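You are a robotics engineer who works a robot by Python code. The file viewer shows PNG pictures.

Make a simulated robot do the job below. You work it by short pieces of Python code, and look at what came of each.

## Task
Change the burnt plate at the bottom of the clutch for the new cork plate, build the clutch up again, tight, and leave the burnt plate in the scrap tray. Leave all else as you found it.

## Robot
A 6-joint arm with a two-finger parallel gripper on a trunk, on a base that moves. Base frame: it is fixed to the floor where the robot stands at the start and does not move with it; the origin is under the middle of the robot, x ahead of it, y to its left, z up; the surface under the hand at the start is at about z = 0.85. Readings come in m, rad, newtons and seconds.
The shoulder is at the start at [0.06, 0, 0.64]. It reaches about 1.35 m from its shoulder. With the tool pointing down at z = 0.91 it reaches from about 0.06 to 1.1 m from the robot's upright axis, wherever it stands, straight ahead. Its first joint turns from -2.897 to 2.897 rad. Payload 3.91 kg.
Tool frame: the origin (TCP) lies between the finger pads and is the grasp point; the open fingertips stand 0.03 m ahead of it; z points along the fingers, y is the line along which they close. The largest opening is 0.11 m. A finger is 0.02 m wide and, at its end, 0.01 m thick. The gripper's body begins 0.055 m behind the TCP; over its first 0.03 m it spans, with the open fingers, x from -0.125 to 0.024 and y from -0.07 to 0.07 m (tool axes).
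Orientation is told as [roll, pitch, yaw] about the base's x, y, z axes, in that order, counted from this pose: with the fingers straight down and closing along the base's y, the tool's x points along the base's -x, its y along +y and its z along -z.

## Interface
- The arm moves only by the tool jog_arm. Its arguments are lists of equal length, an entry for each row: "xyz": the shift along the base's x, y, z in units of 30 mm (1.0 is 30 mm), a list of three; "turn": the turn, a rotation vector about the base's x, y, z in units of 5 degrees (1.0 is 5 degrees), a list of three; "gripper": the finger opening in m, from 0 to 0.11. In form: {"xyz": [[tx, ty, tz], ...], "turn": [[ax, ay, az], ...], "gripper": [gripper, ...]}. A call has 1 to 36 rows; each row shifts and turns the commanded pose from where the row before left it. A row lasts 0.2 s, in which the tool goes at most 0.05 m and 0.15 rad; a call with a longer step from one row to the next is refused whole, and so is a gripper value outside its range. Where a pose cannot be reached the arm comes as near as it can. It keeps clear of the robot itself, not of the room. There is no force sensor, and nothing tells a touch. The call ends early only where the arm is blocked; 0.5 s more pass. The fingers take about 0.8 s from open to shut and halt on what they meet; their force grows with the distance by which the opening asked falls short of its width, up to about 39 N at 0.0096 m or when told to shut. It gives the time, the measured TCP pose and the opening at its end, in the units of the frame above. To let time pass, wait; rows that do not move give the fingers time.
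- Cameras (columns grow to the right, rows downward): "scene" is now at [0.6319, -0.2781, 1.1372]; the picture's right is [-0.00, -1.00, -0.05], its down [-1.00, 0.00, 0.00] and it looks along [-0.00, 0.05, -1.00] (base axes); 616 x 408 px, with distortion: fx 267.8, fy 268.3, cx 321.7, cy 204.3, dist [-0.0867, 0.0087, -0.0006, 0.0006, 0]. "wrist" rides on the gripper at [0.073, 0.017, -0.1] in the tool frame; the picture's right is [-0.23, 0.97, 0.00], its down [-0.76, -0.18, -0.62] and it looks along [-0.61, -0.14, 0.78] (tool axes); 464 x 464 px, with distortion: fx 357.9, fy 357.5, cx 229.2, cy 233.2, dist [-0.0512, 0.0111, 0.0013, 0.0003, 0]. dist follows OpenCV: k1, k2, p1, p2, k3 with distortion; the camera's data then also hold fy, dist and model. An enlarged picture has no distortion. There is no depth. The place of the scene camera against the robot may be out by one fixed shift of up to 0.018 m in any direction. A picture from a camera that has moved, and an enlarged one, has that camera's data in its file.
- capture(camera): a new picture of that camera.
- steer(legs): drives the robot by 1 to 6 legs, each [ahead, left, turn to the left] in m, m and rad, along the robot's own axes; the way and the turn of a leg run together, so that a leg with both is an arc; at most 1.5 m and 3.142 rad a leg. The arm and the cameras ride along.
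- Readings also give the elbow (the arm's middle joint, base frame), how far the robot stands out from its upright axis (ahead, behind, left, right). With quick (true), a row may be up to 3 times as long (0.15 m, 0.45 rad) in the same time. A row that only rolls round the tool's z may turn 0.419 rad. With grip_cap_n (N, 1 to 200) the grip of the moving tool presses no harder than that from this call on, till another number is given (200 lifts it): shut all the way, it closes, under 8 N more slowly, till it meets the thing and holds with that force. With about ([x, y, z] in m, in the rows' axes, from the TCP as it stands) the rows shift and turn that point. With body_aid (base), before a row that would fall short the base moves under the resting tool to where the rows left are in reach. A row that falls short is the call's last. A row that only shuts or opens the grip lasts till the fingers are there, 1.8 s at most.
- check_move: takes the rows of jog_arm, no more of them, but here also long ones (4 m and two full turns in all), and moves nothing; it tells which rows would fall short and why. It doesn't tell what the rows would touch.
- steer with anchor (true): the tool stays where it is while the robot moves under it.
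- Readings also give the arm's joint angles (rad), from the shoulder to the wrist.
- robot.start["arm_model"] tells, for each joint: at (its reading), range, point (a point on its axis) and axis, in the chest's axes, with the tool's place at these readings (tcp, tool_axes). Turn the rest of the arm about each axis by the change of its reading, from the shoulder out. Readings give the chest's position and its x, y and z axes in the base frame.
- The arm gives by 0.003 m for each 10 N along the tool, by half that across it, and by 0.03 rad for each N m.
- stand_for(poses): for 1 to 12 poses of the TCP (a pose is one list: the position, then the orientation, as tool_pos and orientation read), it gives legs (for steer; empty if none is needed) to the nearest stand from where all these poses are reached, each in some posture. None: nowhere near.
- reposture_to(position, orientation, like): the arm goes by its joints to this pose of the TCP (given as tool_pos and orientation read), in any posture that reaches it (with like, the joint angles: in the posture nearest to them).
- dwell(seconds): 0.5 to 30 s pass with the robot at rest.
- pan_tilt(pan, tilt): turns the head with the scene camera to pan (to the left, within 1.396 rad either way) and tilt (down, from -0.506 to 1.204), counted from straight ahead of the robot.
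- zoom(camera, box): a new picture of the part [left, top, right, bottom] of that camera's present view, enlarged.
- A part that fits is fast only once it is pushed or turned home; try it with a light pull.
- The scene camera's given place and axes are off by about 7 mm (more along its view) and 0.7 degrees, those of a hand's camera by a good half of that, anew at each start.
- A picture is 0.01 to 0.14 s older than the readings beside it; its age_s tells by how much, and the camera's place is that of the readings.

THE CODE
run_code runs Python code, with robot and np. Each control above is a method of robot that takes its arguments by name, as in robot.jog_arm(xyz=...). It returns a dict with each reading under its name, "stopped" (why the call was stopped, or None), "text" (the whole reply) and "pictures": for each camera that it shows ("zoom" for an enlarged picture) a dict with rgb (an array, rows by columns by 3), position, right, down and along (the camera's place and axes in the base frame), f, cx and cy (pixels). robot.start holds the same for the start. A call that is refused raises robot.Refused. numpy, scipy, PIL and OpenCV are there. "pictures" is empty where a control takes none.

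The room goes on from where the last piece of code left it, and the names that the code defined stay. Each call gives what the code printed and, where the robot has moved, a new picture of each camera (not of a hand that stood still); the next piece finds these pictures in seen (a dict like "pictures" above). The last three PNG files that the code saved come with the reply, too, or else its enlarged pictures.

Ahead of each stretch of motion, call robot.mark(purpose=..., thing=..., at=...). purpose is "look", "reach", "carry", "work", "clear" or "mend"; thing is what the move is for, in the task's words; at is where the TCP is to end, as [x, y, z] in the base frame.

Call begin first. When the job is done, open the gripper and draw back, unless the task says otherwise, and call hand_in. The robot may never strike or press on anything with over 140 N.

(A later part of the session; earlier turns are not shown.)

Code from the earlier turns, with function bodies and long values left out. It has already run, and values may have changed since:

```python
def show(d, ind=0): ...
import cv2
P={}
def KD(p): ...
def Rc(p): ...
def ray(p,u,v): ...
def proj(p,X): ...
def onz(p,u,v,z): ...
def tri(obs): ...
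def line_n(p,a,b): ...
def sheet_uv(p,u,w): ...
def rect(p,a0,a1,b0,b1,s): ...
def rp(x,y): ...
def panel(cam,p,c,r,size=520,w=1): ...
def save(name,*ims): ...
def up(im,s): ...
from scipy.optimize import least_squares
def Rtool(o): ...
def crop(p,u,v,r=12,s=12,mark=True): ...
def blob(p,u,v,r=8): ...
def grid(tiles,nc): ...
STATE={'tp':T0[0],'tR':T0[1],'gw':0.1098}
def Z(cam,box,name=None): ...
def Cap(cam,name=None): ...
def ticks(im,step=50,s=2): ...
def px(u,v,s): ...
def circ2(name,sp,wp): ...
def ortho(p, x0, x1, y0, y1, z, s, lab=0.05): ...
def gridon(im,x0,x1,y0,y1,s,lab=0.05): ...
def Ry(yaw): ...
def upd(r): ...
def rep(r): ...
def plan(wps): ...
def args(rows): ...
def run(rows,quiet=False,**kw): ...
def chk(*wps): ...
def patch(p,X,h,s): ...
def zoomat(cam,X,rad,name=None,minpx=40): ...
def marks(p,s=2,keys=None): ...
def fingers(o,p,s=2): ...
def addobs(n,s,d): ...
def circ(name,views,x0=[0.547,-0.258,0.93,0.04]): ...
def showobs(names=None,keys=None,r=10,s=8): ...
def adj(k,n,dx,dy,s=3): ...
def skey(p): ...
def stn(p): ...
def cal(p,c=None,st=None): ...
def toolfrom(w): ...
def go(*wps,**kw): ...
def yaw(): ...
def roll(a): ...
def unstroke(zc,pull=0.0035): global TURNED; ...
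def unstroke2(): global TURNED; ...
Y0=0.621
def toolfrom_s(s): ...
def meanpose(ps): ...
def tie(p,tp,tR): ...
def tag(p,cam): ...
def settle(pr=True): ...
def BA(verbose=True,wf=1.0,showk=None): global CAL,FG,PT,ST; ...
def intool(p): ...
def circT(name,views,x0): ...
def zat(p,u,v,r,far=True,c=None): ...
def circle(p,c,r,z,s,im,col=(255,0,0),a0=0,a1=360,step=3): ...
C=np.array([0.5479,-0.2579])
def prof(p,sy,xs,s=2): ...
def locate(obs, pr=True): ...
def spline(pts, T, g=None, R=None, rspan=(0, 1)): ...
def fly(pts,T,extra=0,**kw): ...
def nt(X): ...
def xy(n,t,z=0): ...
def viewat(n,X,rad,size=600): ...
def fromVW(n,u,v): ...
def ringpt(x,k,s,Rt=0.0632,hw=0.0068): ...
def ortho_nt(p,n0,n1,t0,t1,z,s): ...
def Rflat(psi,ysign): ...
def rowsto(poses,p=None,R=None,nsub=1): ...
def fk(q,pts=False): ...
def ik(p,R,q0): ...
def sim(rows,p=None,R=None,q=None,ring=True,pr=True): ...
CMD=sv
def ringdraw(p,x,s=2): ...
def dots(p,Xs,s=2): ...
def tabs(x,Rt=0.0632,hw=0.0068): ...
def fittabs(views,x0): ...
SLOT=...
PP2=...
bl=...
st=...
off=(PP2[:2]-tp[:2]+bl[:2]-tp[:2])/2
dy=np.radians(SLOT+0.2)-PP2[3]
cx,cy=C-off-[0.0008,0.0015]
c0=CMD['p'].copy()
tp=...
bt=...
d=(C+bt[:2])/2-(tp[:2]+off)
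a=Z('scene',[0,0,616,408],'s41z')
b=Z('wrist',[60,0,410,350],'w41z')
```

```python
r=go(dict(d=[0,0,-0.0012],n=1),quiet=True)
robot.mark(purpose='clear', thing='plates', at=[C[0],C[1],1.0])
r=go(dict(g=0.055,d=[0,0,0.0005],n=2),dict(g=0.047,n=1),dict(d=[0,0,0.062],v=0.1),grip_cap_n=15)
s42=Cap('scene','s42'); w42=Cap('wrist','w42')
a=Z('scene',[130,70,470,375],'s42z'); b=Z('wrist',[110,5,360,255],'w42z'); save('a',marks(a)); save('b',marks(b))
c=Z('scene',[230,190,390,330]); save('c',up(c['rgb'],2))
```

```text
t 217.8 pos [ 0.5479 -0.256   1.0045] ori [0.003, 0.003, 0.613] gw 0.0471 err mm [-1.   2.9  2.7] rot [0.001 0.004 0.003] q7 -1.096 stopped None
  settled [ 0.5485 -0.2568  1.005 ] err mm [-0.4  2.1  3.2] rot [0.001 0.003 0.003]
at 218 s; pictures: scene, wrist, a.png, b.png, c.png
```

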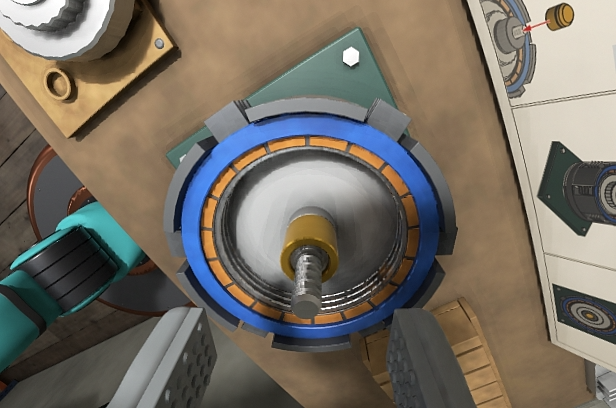

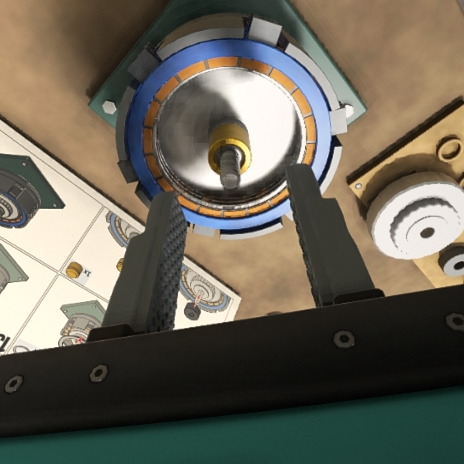

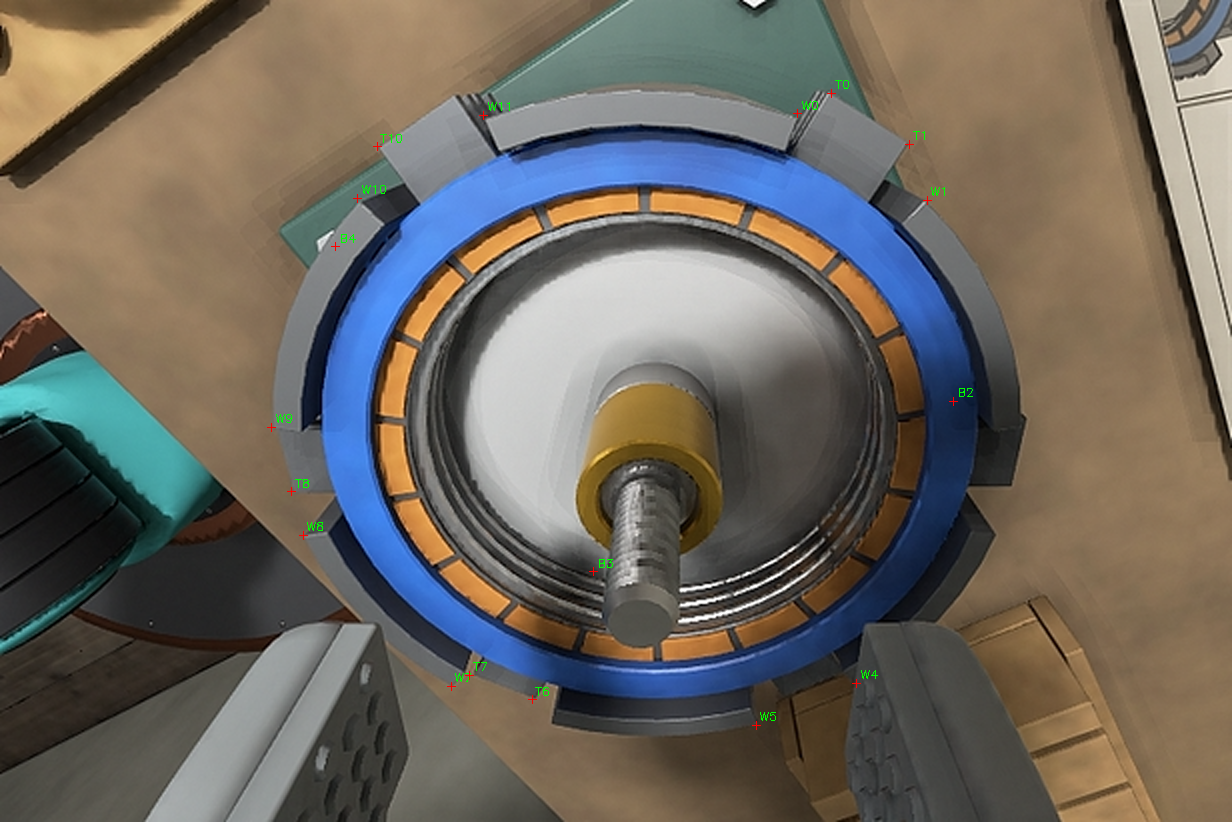

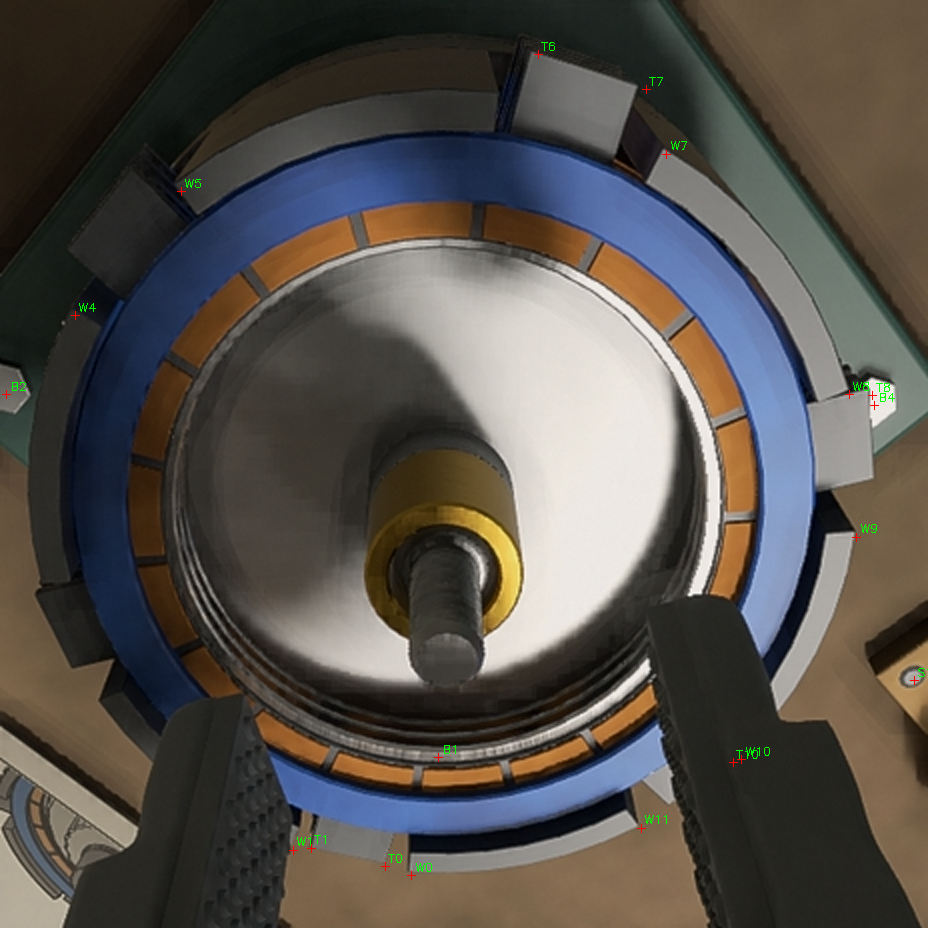

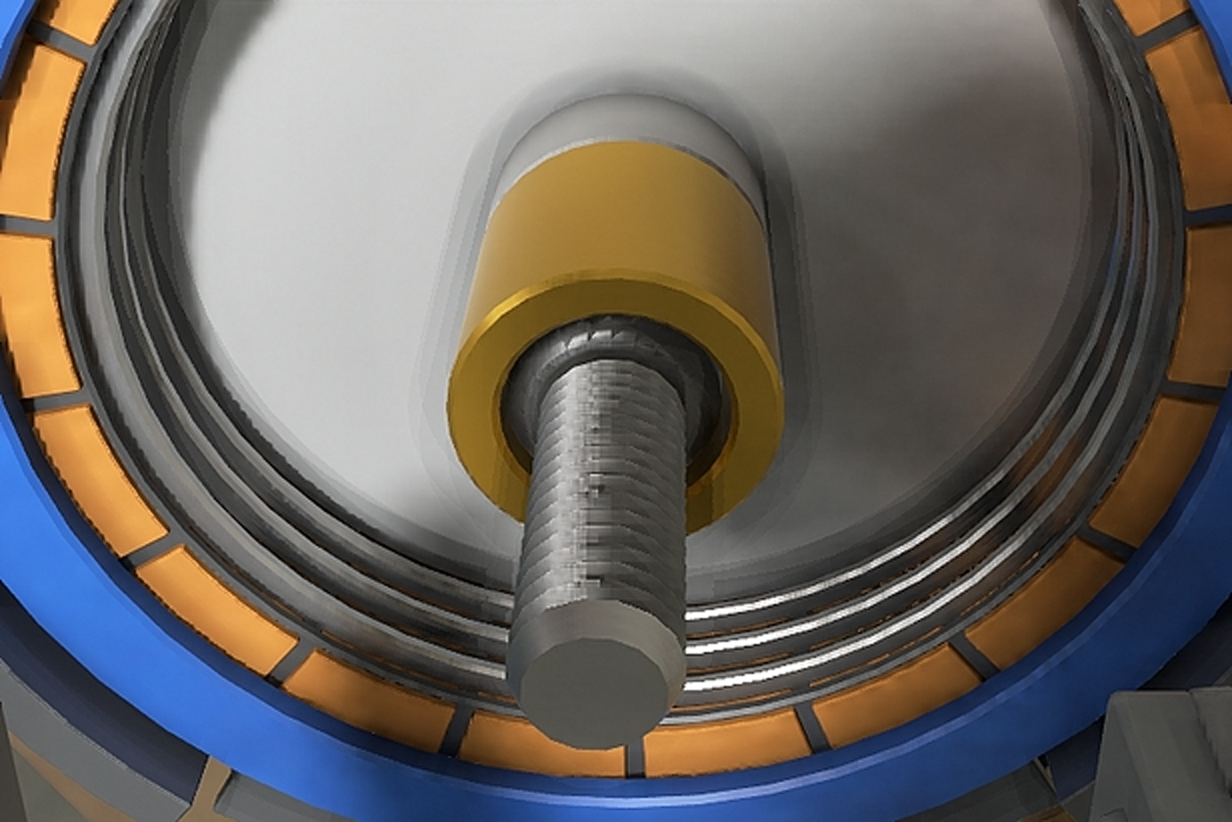

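```python
locate([('s42z',2,dict(W10=(359,203),W11=(487,116),W0=(797,116),W1=(926,204),W9=(274,428),W8=(305,536),W5=(756,725))),('w42z',2,dict(W7=(665,150),W5=(180,186),W4=(74,313),W8=(847,393),W9=(855,533),W11=(638,825),W0=(409,870)))])
circ('before: blue out',[('s16cl',2,[(305,420),(640,125),(981,420),(640,707),(405,200),(880,200)]),('w16cl',2,[(76,500),(450,147),(826,490),(450,848)])])
circ('now: blue out',[('s42z',2,[(322,420),(650,134),(978,420),(650,696)]),('w42z',2,[(76,490),(450,137),(814,480),(450,834)])])
circ('now: cork in',[('s42z',2,[(403,420),(645,212),(897,420),(660,636)]),('w42z',2,[(164,490),(450,238),(727,490),(450,766)])])
a=Z('scene',[290,310,380,370]); save('a',up(a['rgb'],2))
```

```text
located [ 0.5488 -0.2565  1.0053] corr [ 0.0003  0.0003  0.0003 -0.     -0.0005  0.0003] res [ 0.8 -2.6 -1.8  2.   0.5  0.9  0.4 -1.6 -0.3 -0.  -0.2 -0.4 -0.2 -0.  -0.3 -0.3 -0.5  0.5 -0.4 -0.9  0.3 -1.  -0.1  0.2  0.6 -0.1  0.4  1.2]
before: blue out [ 0.548  -0.2579  0.9314  0.0546] 0.0006
now: blue out [ 0.548  -0.2582  0.9301  0.0542] 0.0004
now: cork in [ 0.5482 -0.2579  0.9263  0.0423] 0.0003
at 218 s; pictures: a.png
```

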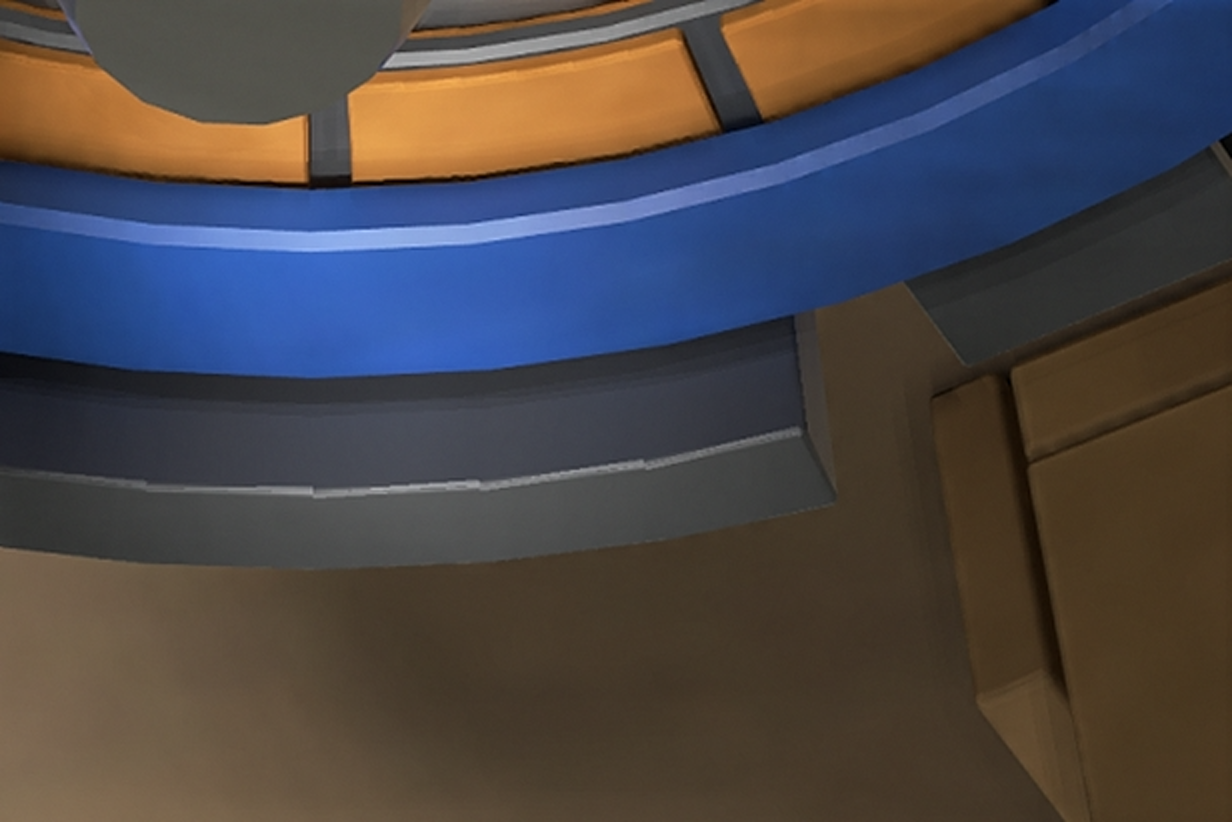

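```python
robot.mark(purpose='mend', thing='blue ring', at=[C[0],C[1],0.957])
r=go(dict(p=[C[0]+0.0006,C[1]-0.0014,0.9528],g=0.066,v=0.08,ease=True),dict(g=0.084),grip_cap_n=20)
BL0=dict(p=STATE['tp'].copy(),cmd=CMD['p'].copy())
s43=Cap('scene','s43'); w43=Cap('wrist','w43')
r=go(dict(d=[0,0,0.006],n=3))
s44=Cap('scene','s44'); w44=Cap('wrist','w44')
save('a',s43['rgb'],w43['rgb']); save('b',s44['rgb'],w44['rgb'])
```

```text
t 222.5 pos [ 0.5457 -0.2561  0.9592] ori [0.017, 0.004, 0.609] gw 0.0823 err mm [-2.8  3.2  6.4] rot [ 0.012  0.013 -0.001] q7 -1.098 stopped None
  settled [ 0.5453 -0.2564  0.9597] err mm [-3.2  2.9  6.9] rot [ 0.011  0.013 -0.001]
t 223.5 pos [ 0.5456 -0.255   0.9622] ori [0.02, 0.003, 0.606] gw 0.082 err mm [-2.9  4.3  3.4] rot [ 0.015  0.014 -0.004] q7 -1.094 stopped None
  settled [ 0.545  -0.2556  0.9618] err mm [-3.5  3.7  3. ] rot [ 0.014  0.014 -0.004]
at 223 s; pictures: scene, wrist, a.png, b.png
```

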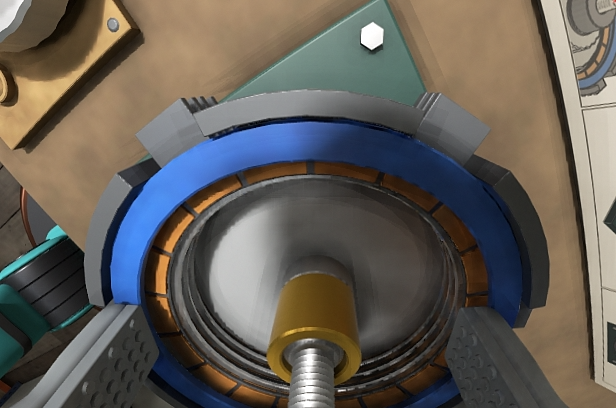

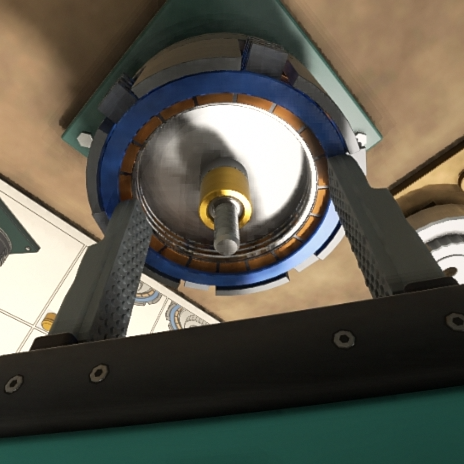

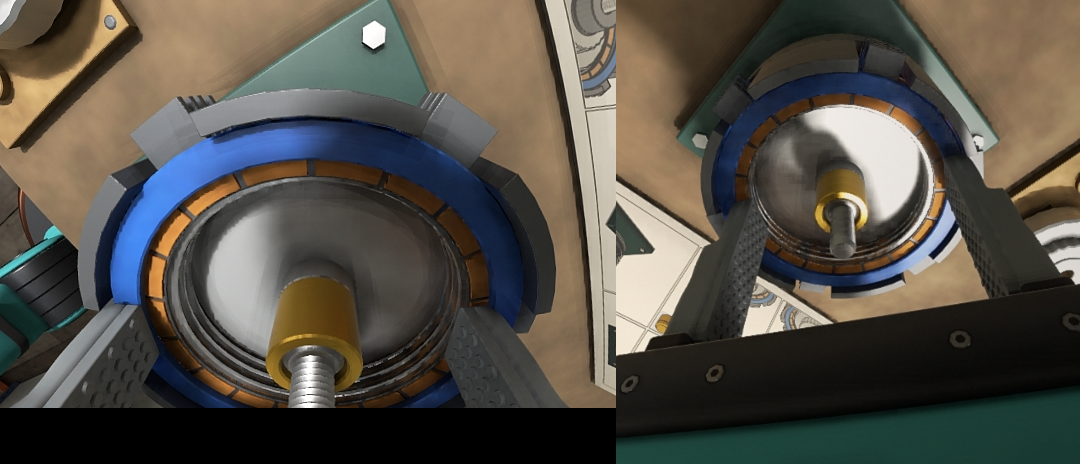

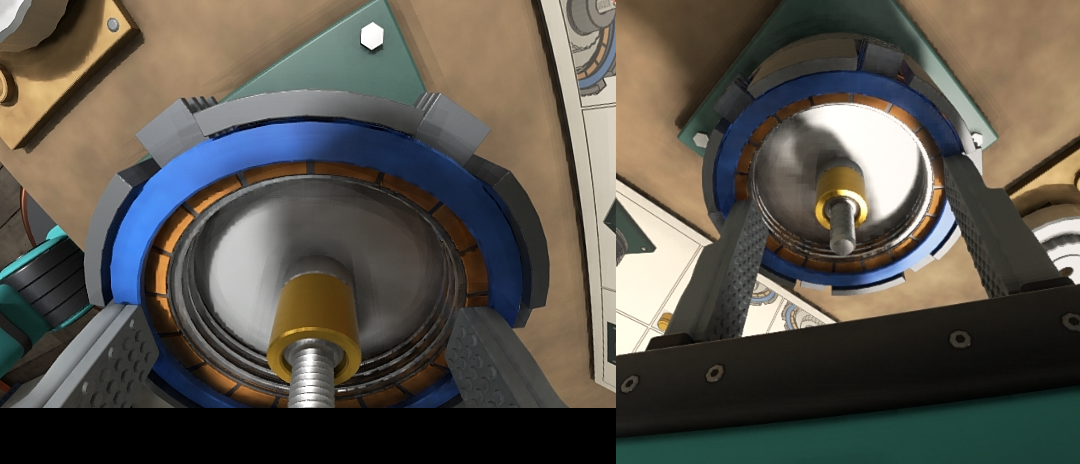

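```python
a=Z('scene',[60,220,240,380]); b=Z('scene',[400,220,580,380]); c=Z('wrist',[80,140,190,250]); d=Z('wrist',[290,110,400,220])
save('a',a['rgb'],b['rgb']); save('b',c['rgb'],d['rgb'])
e=Z('scene',[60,60,560,408],'s44z'); save('c',marks(e))
```

```text
at 223 s; pictures: a.png, b.png, c.png
```

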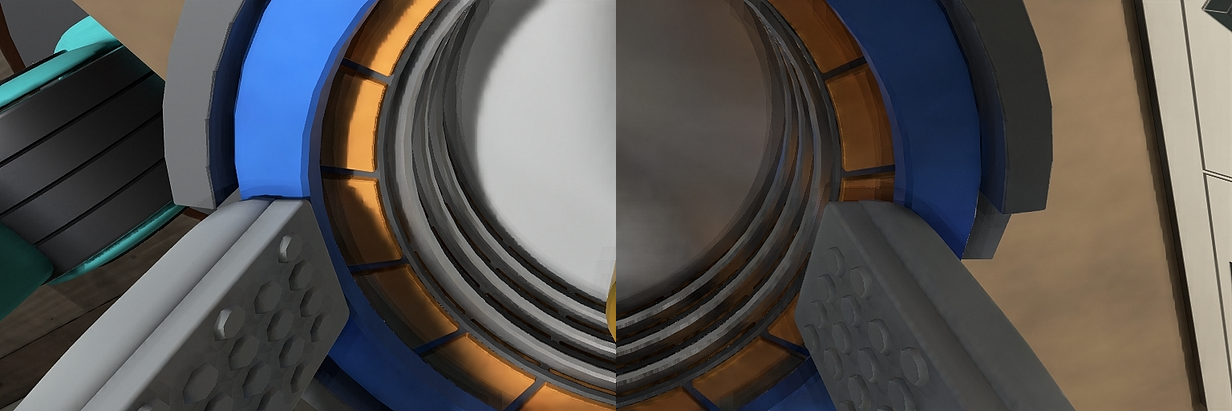

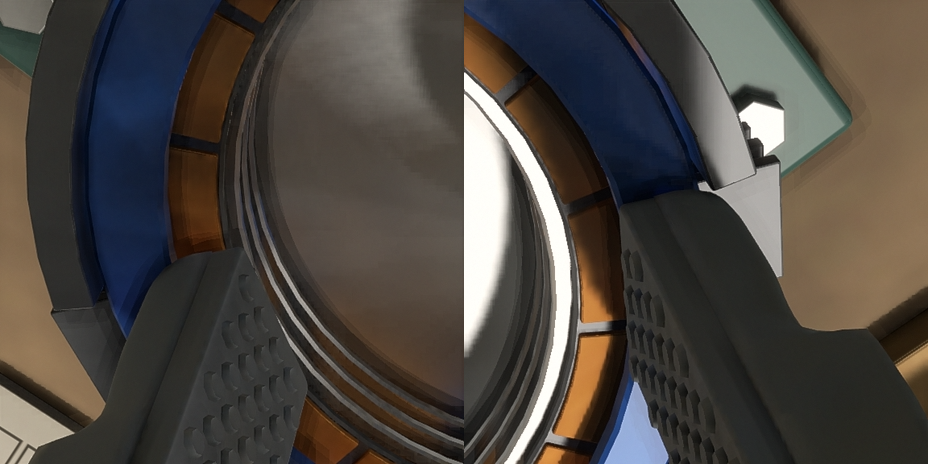

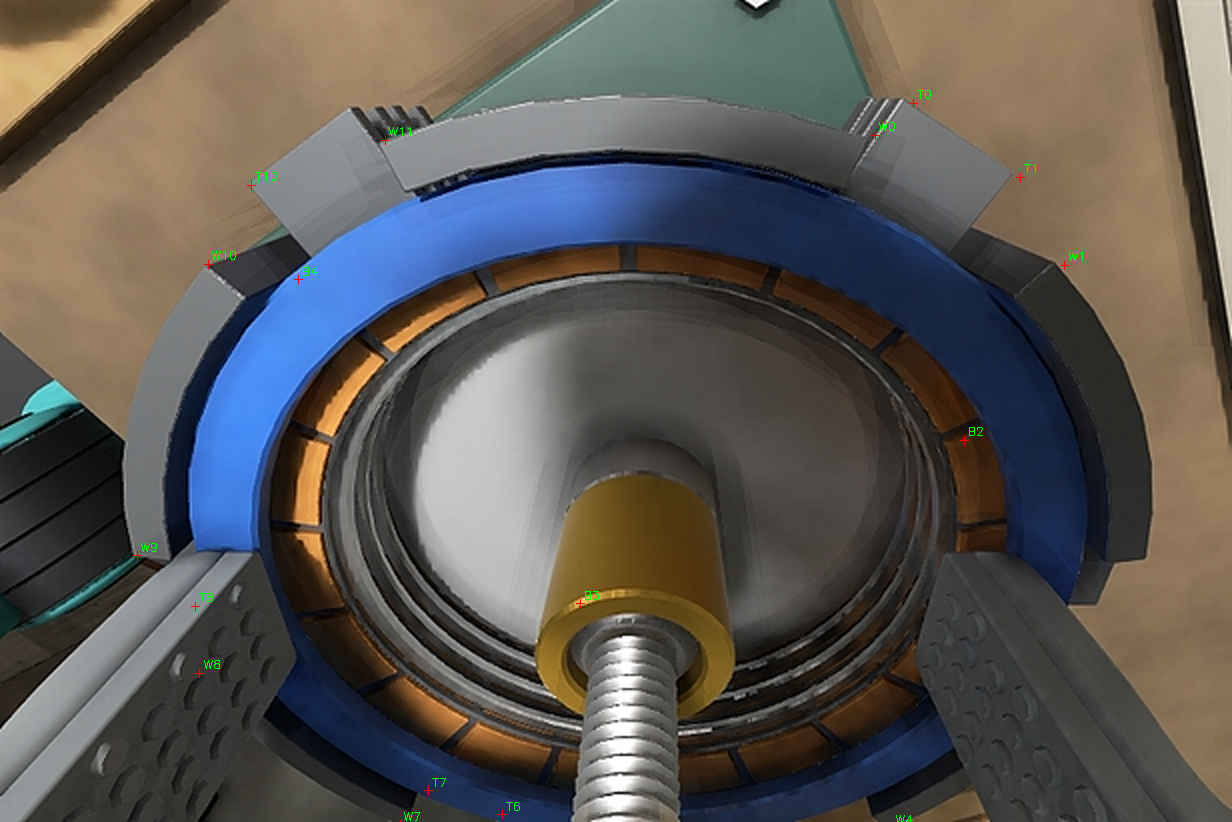

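```python
r=go(dict(g=0.062,n=2))
s45=Cap('scene','s45'); w45=Cap('wrist','w45')
a=Z('scene',[60,60,560,408],'s45z'); b=Z('wrist',[70,10,400,340],'w45z'); save('a',marks(a)); save('b',marks(b))
```

```text
t 224.6 pos [ 0.5478 -0.2576  0.9612] ori [0.003, -0.002, 0.608] gw 0.0619 err mm [-0.7  1.7  2.4] rot [ 0.004  0.    -0.002] q7 -1.096 stopped None
  settled [ 0.5474 -0.2585  0.9618] err mm [-1.1  0.8  3. ] rot [ 0.002  0.    -0.003]
at 225 s; pictures: scene, wrist, a.png, b.png
```

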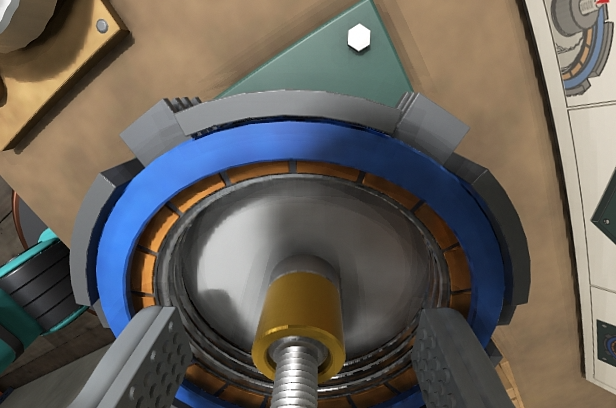

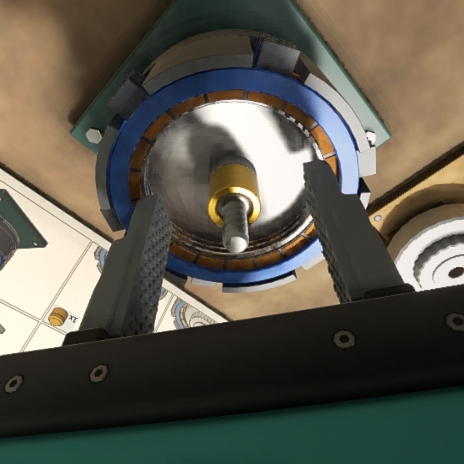

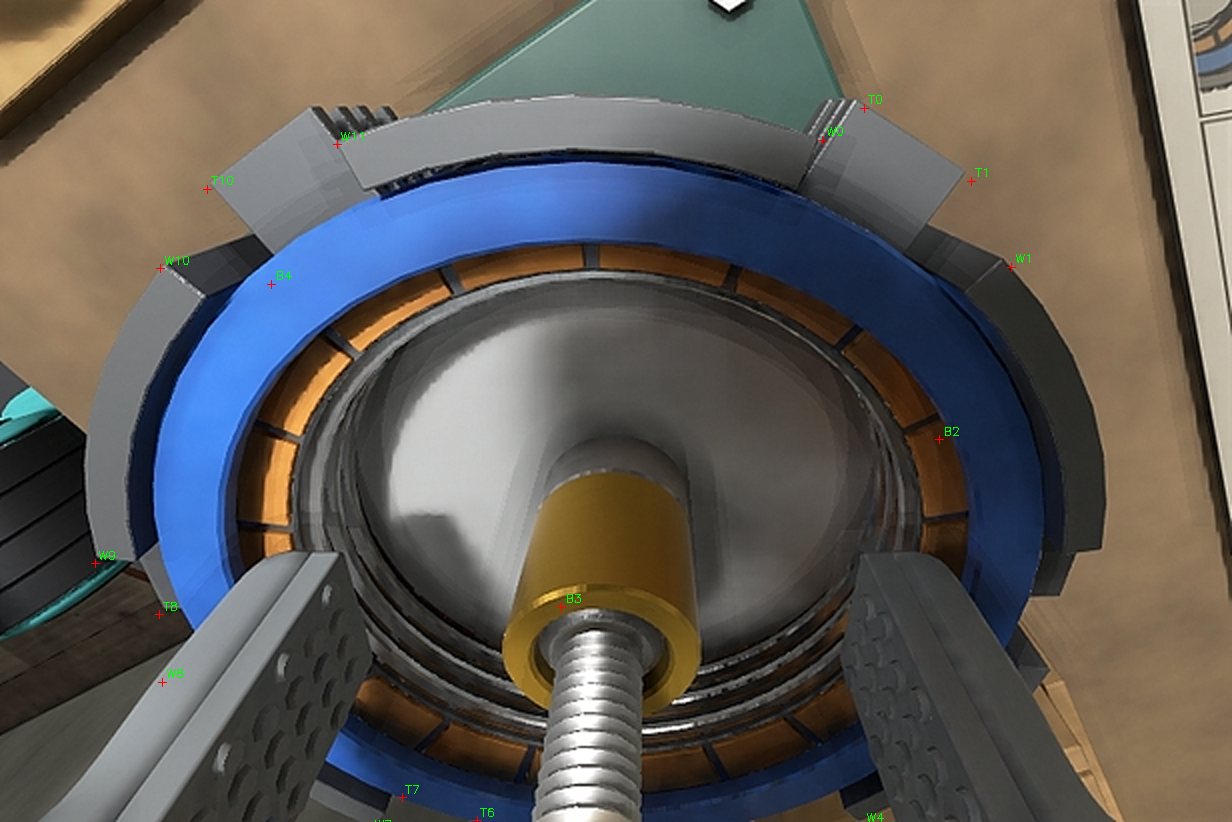

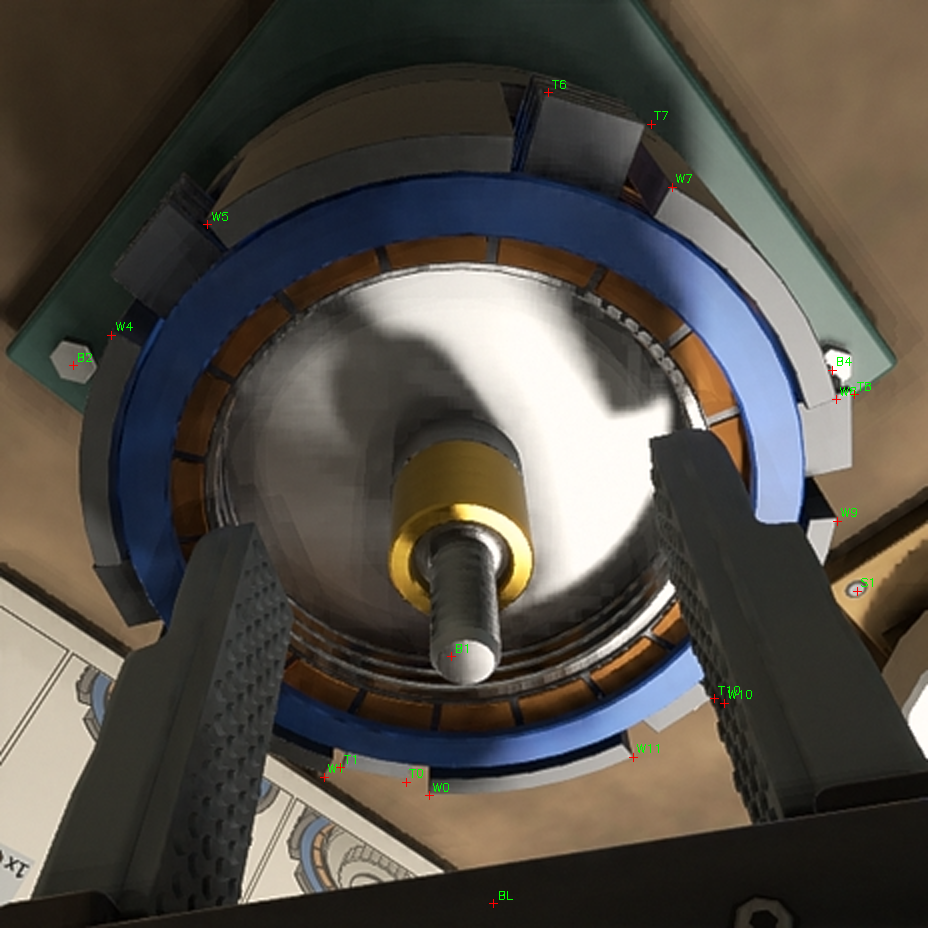

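```python
locate([('s45z',2,dict(W10=(164,266),W11=(339,143),W0=(822,139),W1=(1003,258),W9=(98,558))),('w45z',2,dict(W7=(675,186),W5=(208,221),W4=(111,334),W8=(835,398),W9=(836,518),W11=(632,755),W0=(429,793),B2=(73,361),S1=(857,590)))])
def edgefit(n,r0,z0,c=None,half=7):
    # outer top edge of the blue ring, found by colour along radial lines
    p=cal(P[n]); im=P[n]['rgb'].astype(np.float32); bl=cv2.GaussianBlur(im[...,2]-0.5*(im[...,0]+im[...,1]),(0,0),0.6); out=[]
    for a in np.radians(np.arange(0,360,4)):
        rs=r0+np.linspace(-0.003,0.003,61); X=np.c_[C[0]+rs*np.cos(a),C[1]+rs*np.sin(a),np.full(61,z0)]; uv=proj(p,X).astype(np.float32)
        if uv.min()<1 or uv[:,0].max()>im.shape[1]-2 or uv[:,1].max()>im.shape[0]-2: continue
        v=cv2.remap(bl,uv[:,:1],uv[:,1:],cv2.INTER_LINEAR)[:,0]; g=-np.gradient(v); k=g.argmax()
        if v[:15].min()>25 and v[-8:].max()<0.55*v[:15].mean() and 5<k<56: out.append(uv[k])
    return out
def ringz(names,label):
    V=[(n,edgefit(n,0.0545,0.931)) for n in names]
    def res(x):
        o=[]
        for n,pts in V:
            p=cal(P[n])
            for q in pts:
                X=onz(p,*q,x[2]); X=onz(p,*q,x[2]+x[3]*(X[0]-x[0])+x[4]*(X[1]-x[1])); o.append(np.hypot(X[0]-x[0],X[1]-x[1])-0.0545)
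        return np.array(o)
    s=least_squares(res,[*C,0.931,0,0],x_scale=[.001]*3+[.01]*2,loss='soft_l1',f_scale=0.0002); print(label,s.x,[len(v[1]) for v in V],np.std(s.fun).round(4))
ringz(['s16cl','w16cl'],'as found'); ringz(['s12cl','w12cl'],'as found'); ringz(['s42z','w42z'],'after the pack'); ringz(['s45z','w45z'],'now')
```

```text
located [ 0.5474 -0.2586  0.9624] corr [ 0.     -0.0001  0.0006 -0.0003 -0.0006  0.0004] res [ 0.3 -0.2  0.4 -0.2 -3.  -0.5  2.7  6.1  0.3  0.9 -2.1 -0.2  1.   1.3  1.9 -0.6  0.4 -0.   0.2  0.5  0.4 -0.4  0.4 -0.1  1.   2.  -0.3 -0.5]
as found [ 0.5475 -0.2581  0.9318  0.0053  0.0051] [89, 76] 0.0004
as found [ 0.5478 -0.2583  0.9322  0.0025  0.0042] [90, 73] 0.0003
after the pack [ 0.5476 -0.2587  0.9299  0.0046  0.0089] [90, 69] 0.0004
now [ 0.5477 -0.2582  0.9321  0.0039  0.0002] [58, 70] 0.0005
at 225 s; pictures: none, as the robot has not moved
```

```python
robot.mark(purpose='work', thing='blue ring', at=[C[0],C[1],0.962])
r=go(dict(d=[0.0003,0.0003,0.005],n=2),dict(g=0.084,d=[0,0,0.0005],n=2),dict(d=[0,0,-0.008],n=4),grip_cap_n=25)
s46=Cap('scene','s46'); w46=Cap('wrist','w46')
a=Z('scene',[60,60,560,408],'s46z'); b=Z('wrist',[70,10,400,340],'w46z'); save('a',marks(a)); save('b',marks(b))
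ringz(['s46z','w46z'],'pressed')
```

```text
t 226.7 pos [ 0.5489 -0.2581  0.9615] ori [0.001, -0.001, 0.607] gw 0.0839 err mm [0.1 0.9 5.2] rot [ 0.001 -0.    -0.003] q7 -1.096 stopped None
  settled [ 0.5487 -0.2579  0.9622] err mm [-0.1  1.1  5.9] rot [ 0.    -0.002 -0.002]
pressed [ 0.5477 -0.258   0.9317  0.003   0.0012] [58, 69] 0.0003
at 227 s; pictures: scene, wrist, a.png, b.png
```

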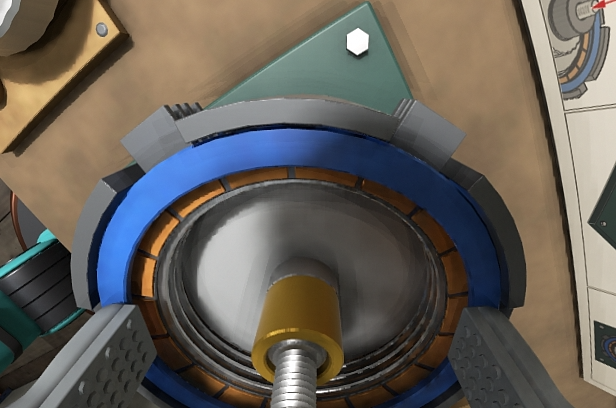

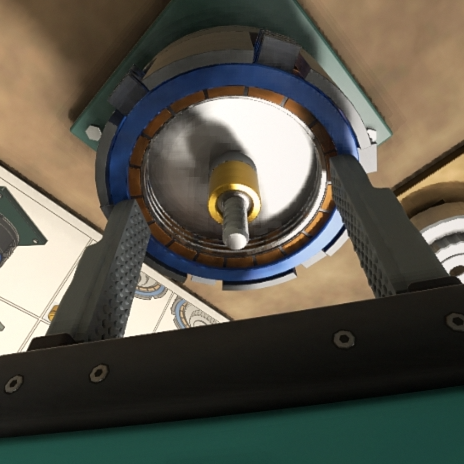

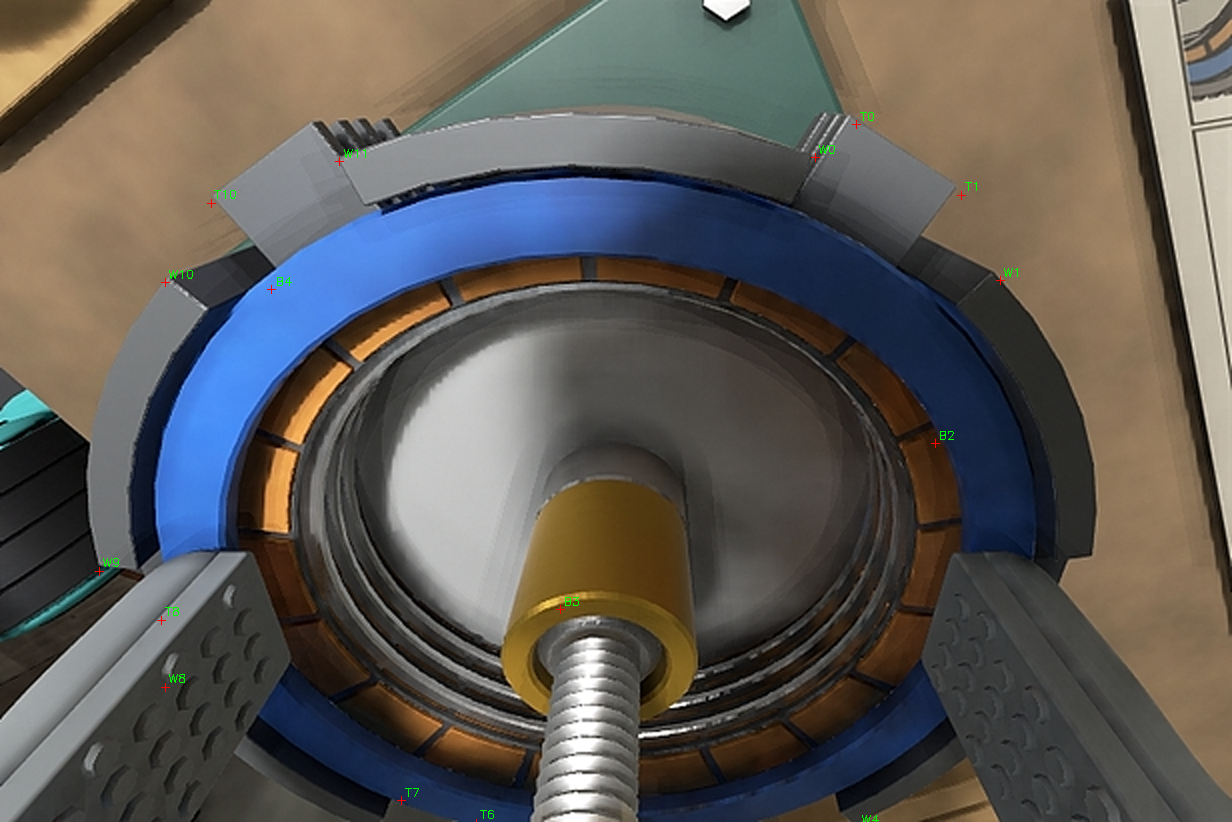

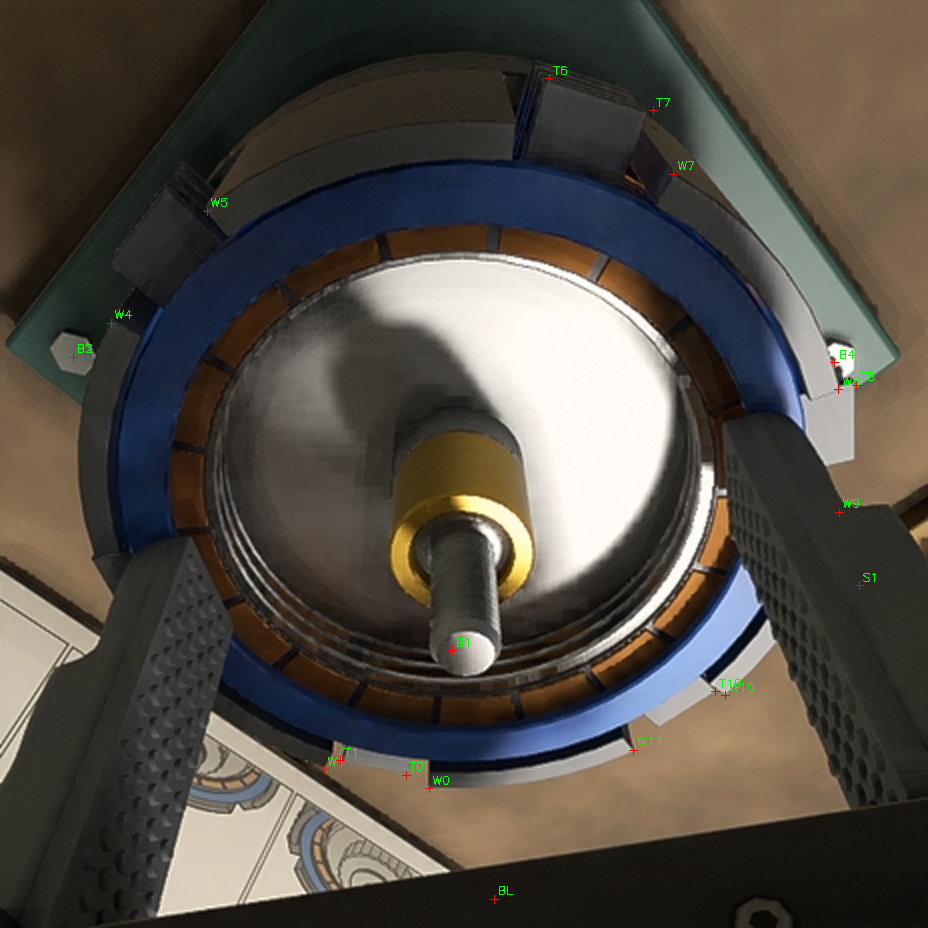

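```python
robot.mark(purpose='reach', thing='hub', at=[0.5695,-0.0827,0.9163])
c0=CMD['p'].copy()
r=fly([[c0[0],c0[1],0.98],[c0[0],c0[1]+0.002,1.003],[0.554,-0.215,1.018],[0.567,-0.11,0.995],[0.5703,-0.0835,0.965],[0.5703,-0.0835,0.938]],3.4,R=Ry(Y0),g=lambda s:0.084 if s<0.12 else 0.066)
s47=Cap('scene','s47'); w47=Cap('wrist','w47')
a=Z('scene',[130,100,490,408],'s47z'); b=Z('wrist',[110,20,360,270],'w47z'); save('a',up(a['rgb'],2)); save('b',up(b['rgb'],2))
```

```text
max step 0.025 0.001
t 230.6 pos [ 0.5689 -0.081   0.9414] ori [0.003, 0.003, 0.617] gw 0.0662 err mm [-1.4  2.5  3.4] rot [ 0.001  0.004 -0.004] q7 -0.777 stopped None
  settled [ 0.5692 -0.0819  0.9405] err mm [-1.1  1.6  2.5] rot [ 0.001  0.003 -0.005]
at 231 s; pictures: scene, wrist, a.png, b.png
```

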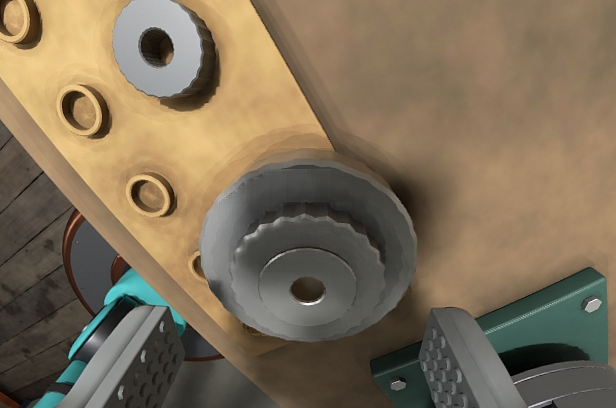

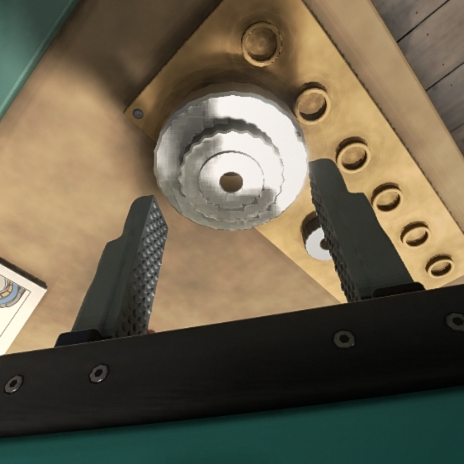

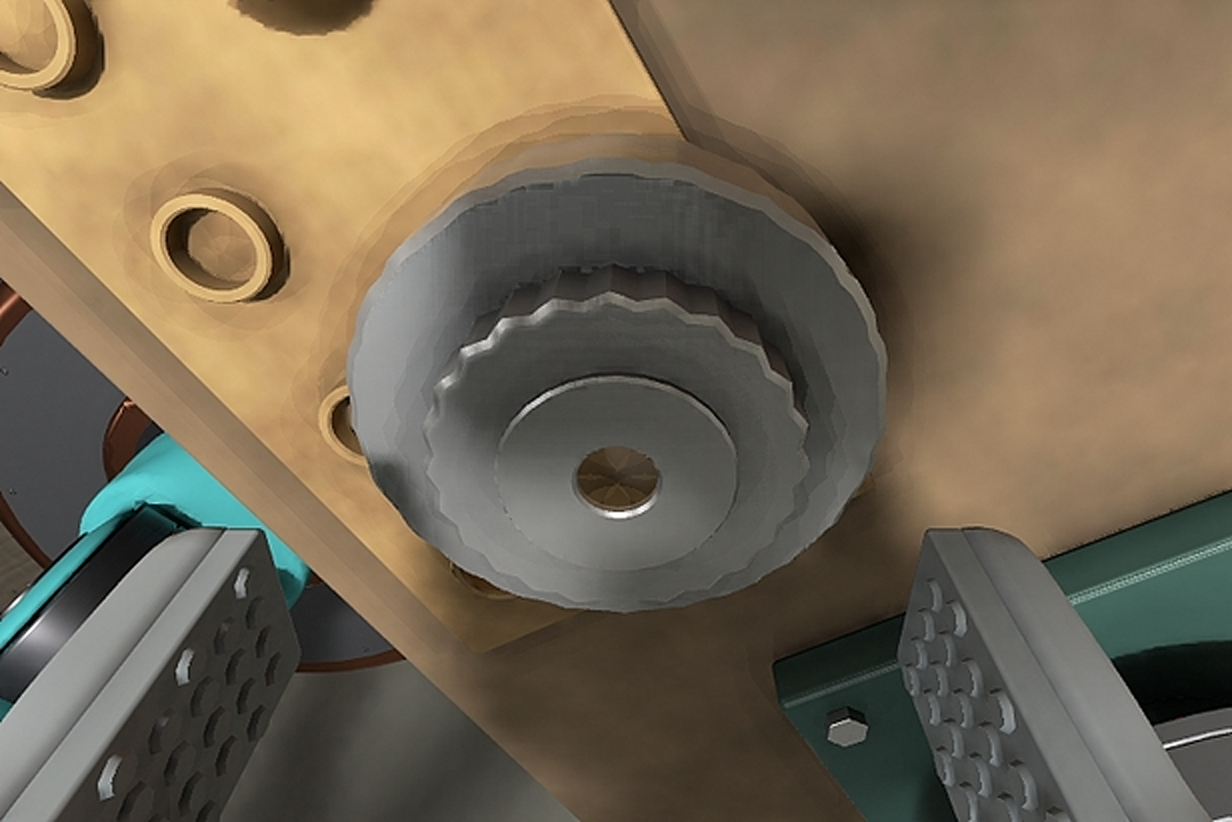

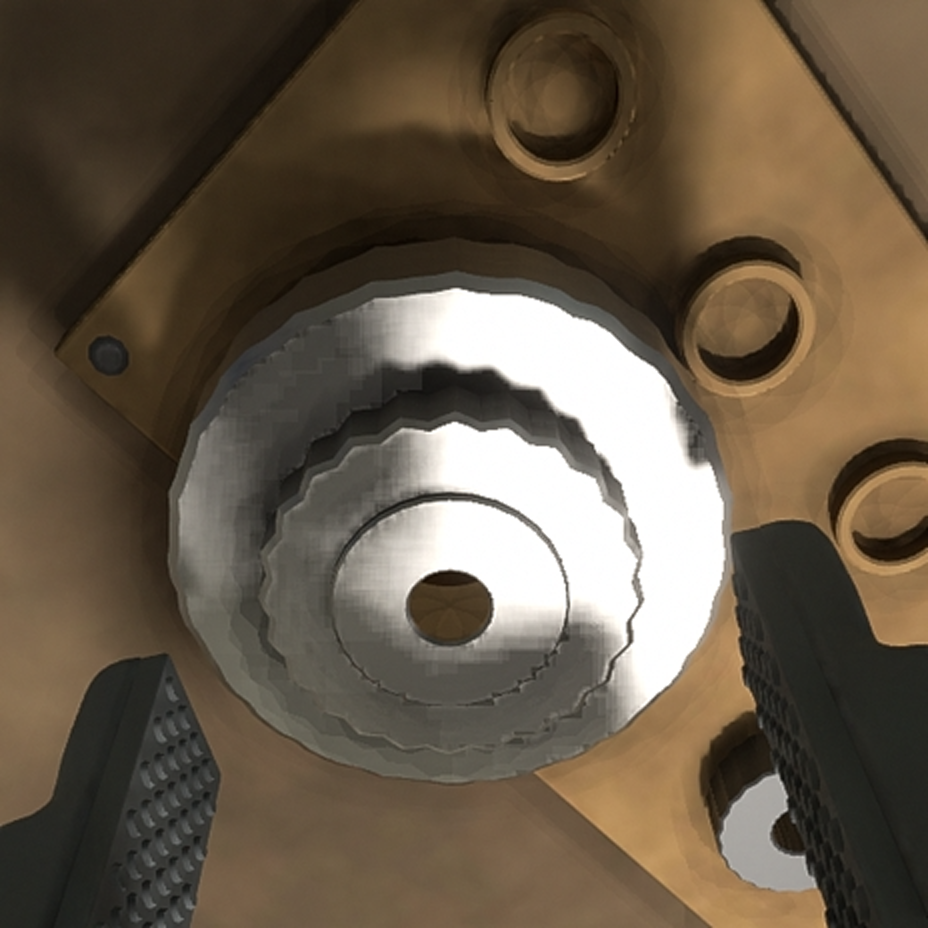

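```python
wh=circ('washer',[('s47z',2,[(496,470),(616,379),(737,470),(616,573)]),('w47z',2,[(333,600),(450,499),(568,600),(450,705)])],[0.569,-0.082,0.895,0.016])
hh=circ('washer hole',[('s47z',2,[(572,481),(616,446),(662,481),(616,518)]),('w47z',2,[(406,607),(450,569),(494,607),(450,646)])],[0.569,-0.082,0.895,0.006])
hb=circ('hub rim',[('s47z',2,[(347,385),(616,158),(888,385),(616,612)]),('w47z',2,[(168,530),(450,272),(732,530),(450,784)])],[0.569,-0.082,0.885,0.039])
e=STATE['tp']-CMD['p']
r=go(dict(p=[hb[0]-e[0],hb[1]-e[1],0.9135],v=0.07,ease=True),dict(g=0.0),grip_cap_n=200)
HUB1=dict(p=STATE['tp'].copy(),cmd=CMD['p'].copy())
robot.mark(purpose='carry', thing='hub', at=[C[0],C[1],0.9615])
c0=CMD['p'].copy()
r=fly([[c0[0],c0[1],0.94],[0.567,-0.10,1.0],[0.555,-0.2,1.04],[C[0],C[1]+0.004,1.037],[C[0],C[1]-0.001,1.021]],4.4)
s48=Cap('scene','s48'); w48=Cap('wrist','w48')
a=Z('scene',[130,30,490,408],'s48z'); b=Z('wrist',[110,0,360,270],'w48z'); save('a',marks(a)); save('b',marks(b))
c=Z('wrist',[330,110,464,260]); d=Z('scene',[60,0,220,110]); save('c',c['rgb'],d['rgb'])
```

```text
washer [ 0.5709 -0.082   0.8947  0.0156] 0.0003
washer hole [ 0.571  -0.082   0.8947  0.0058] 0.0001
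hub rim [ 0.5709 -0.0818  0.8821  0.0393] 0.0002
t 232.4 pos [ 0.5695 -0.0818  0.9173] ori [0.002, 0.002, 0.62] gw 0.0518 err mm [-2.6  1.6  3.8] rot [ 0.     0.003 -0.001] q7 -0.782 stopped None
  settled [ 0.5695 -0.0824  0.9176] err mm [-2.5  1.   4.1] rot [ 0.001  0.003 -0.   ]
max step 0.0206 0.0
t 237.6 pos [ 0.5473 -0.2582  1.0254] ori [0.002, 0.002, 0.62] gw 0.0518 err mm [-0.6  0.7  4.4] rot [ 0.     0.003 -0.001] q7 -1.108 stopped None
  settled [ 0.5469 -0.2581  1.0248] err mm [-1.   0.8  3.8] rot [ 0.001  0.004 -0.001]
at 238 s; pictures: scene, wrist, a.png, b.png, c.png
```

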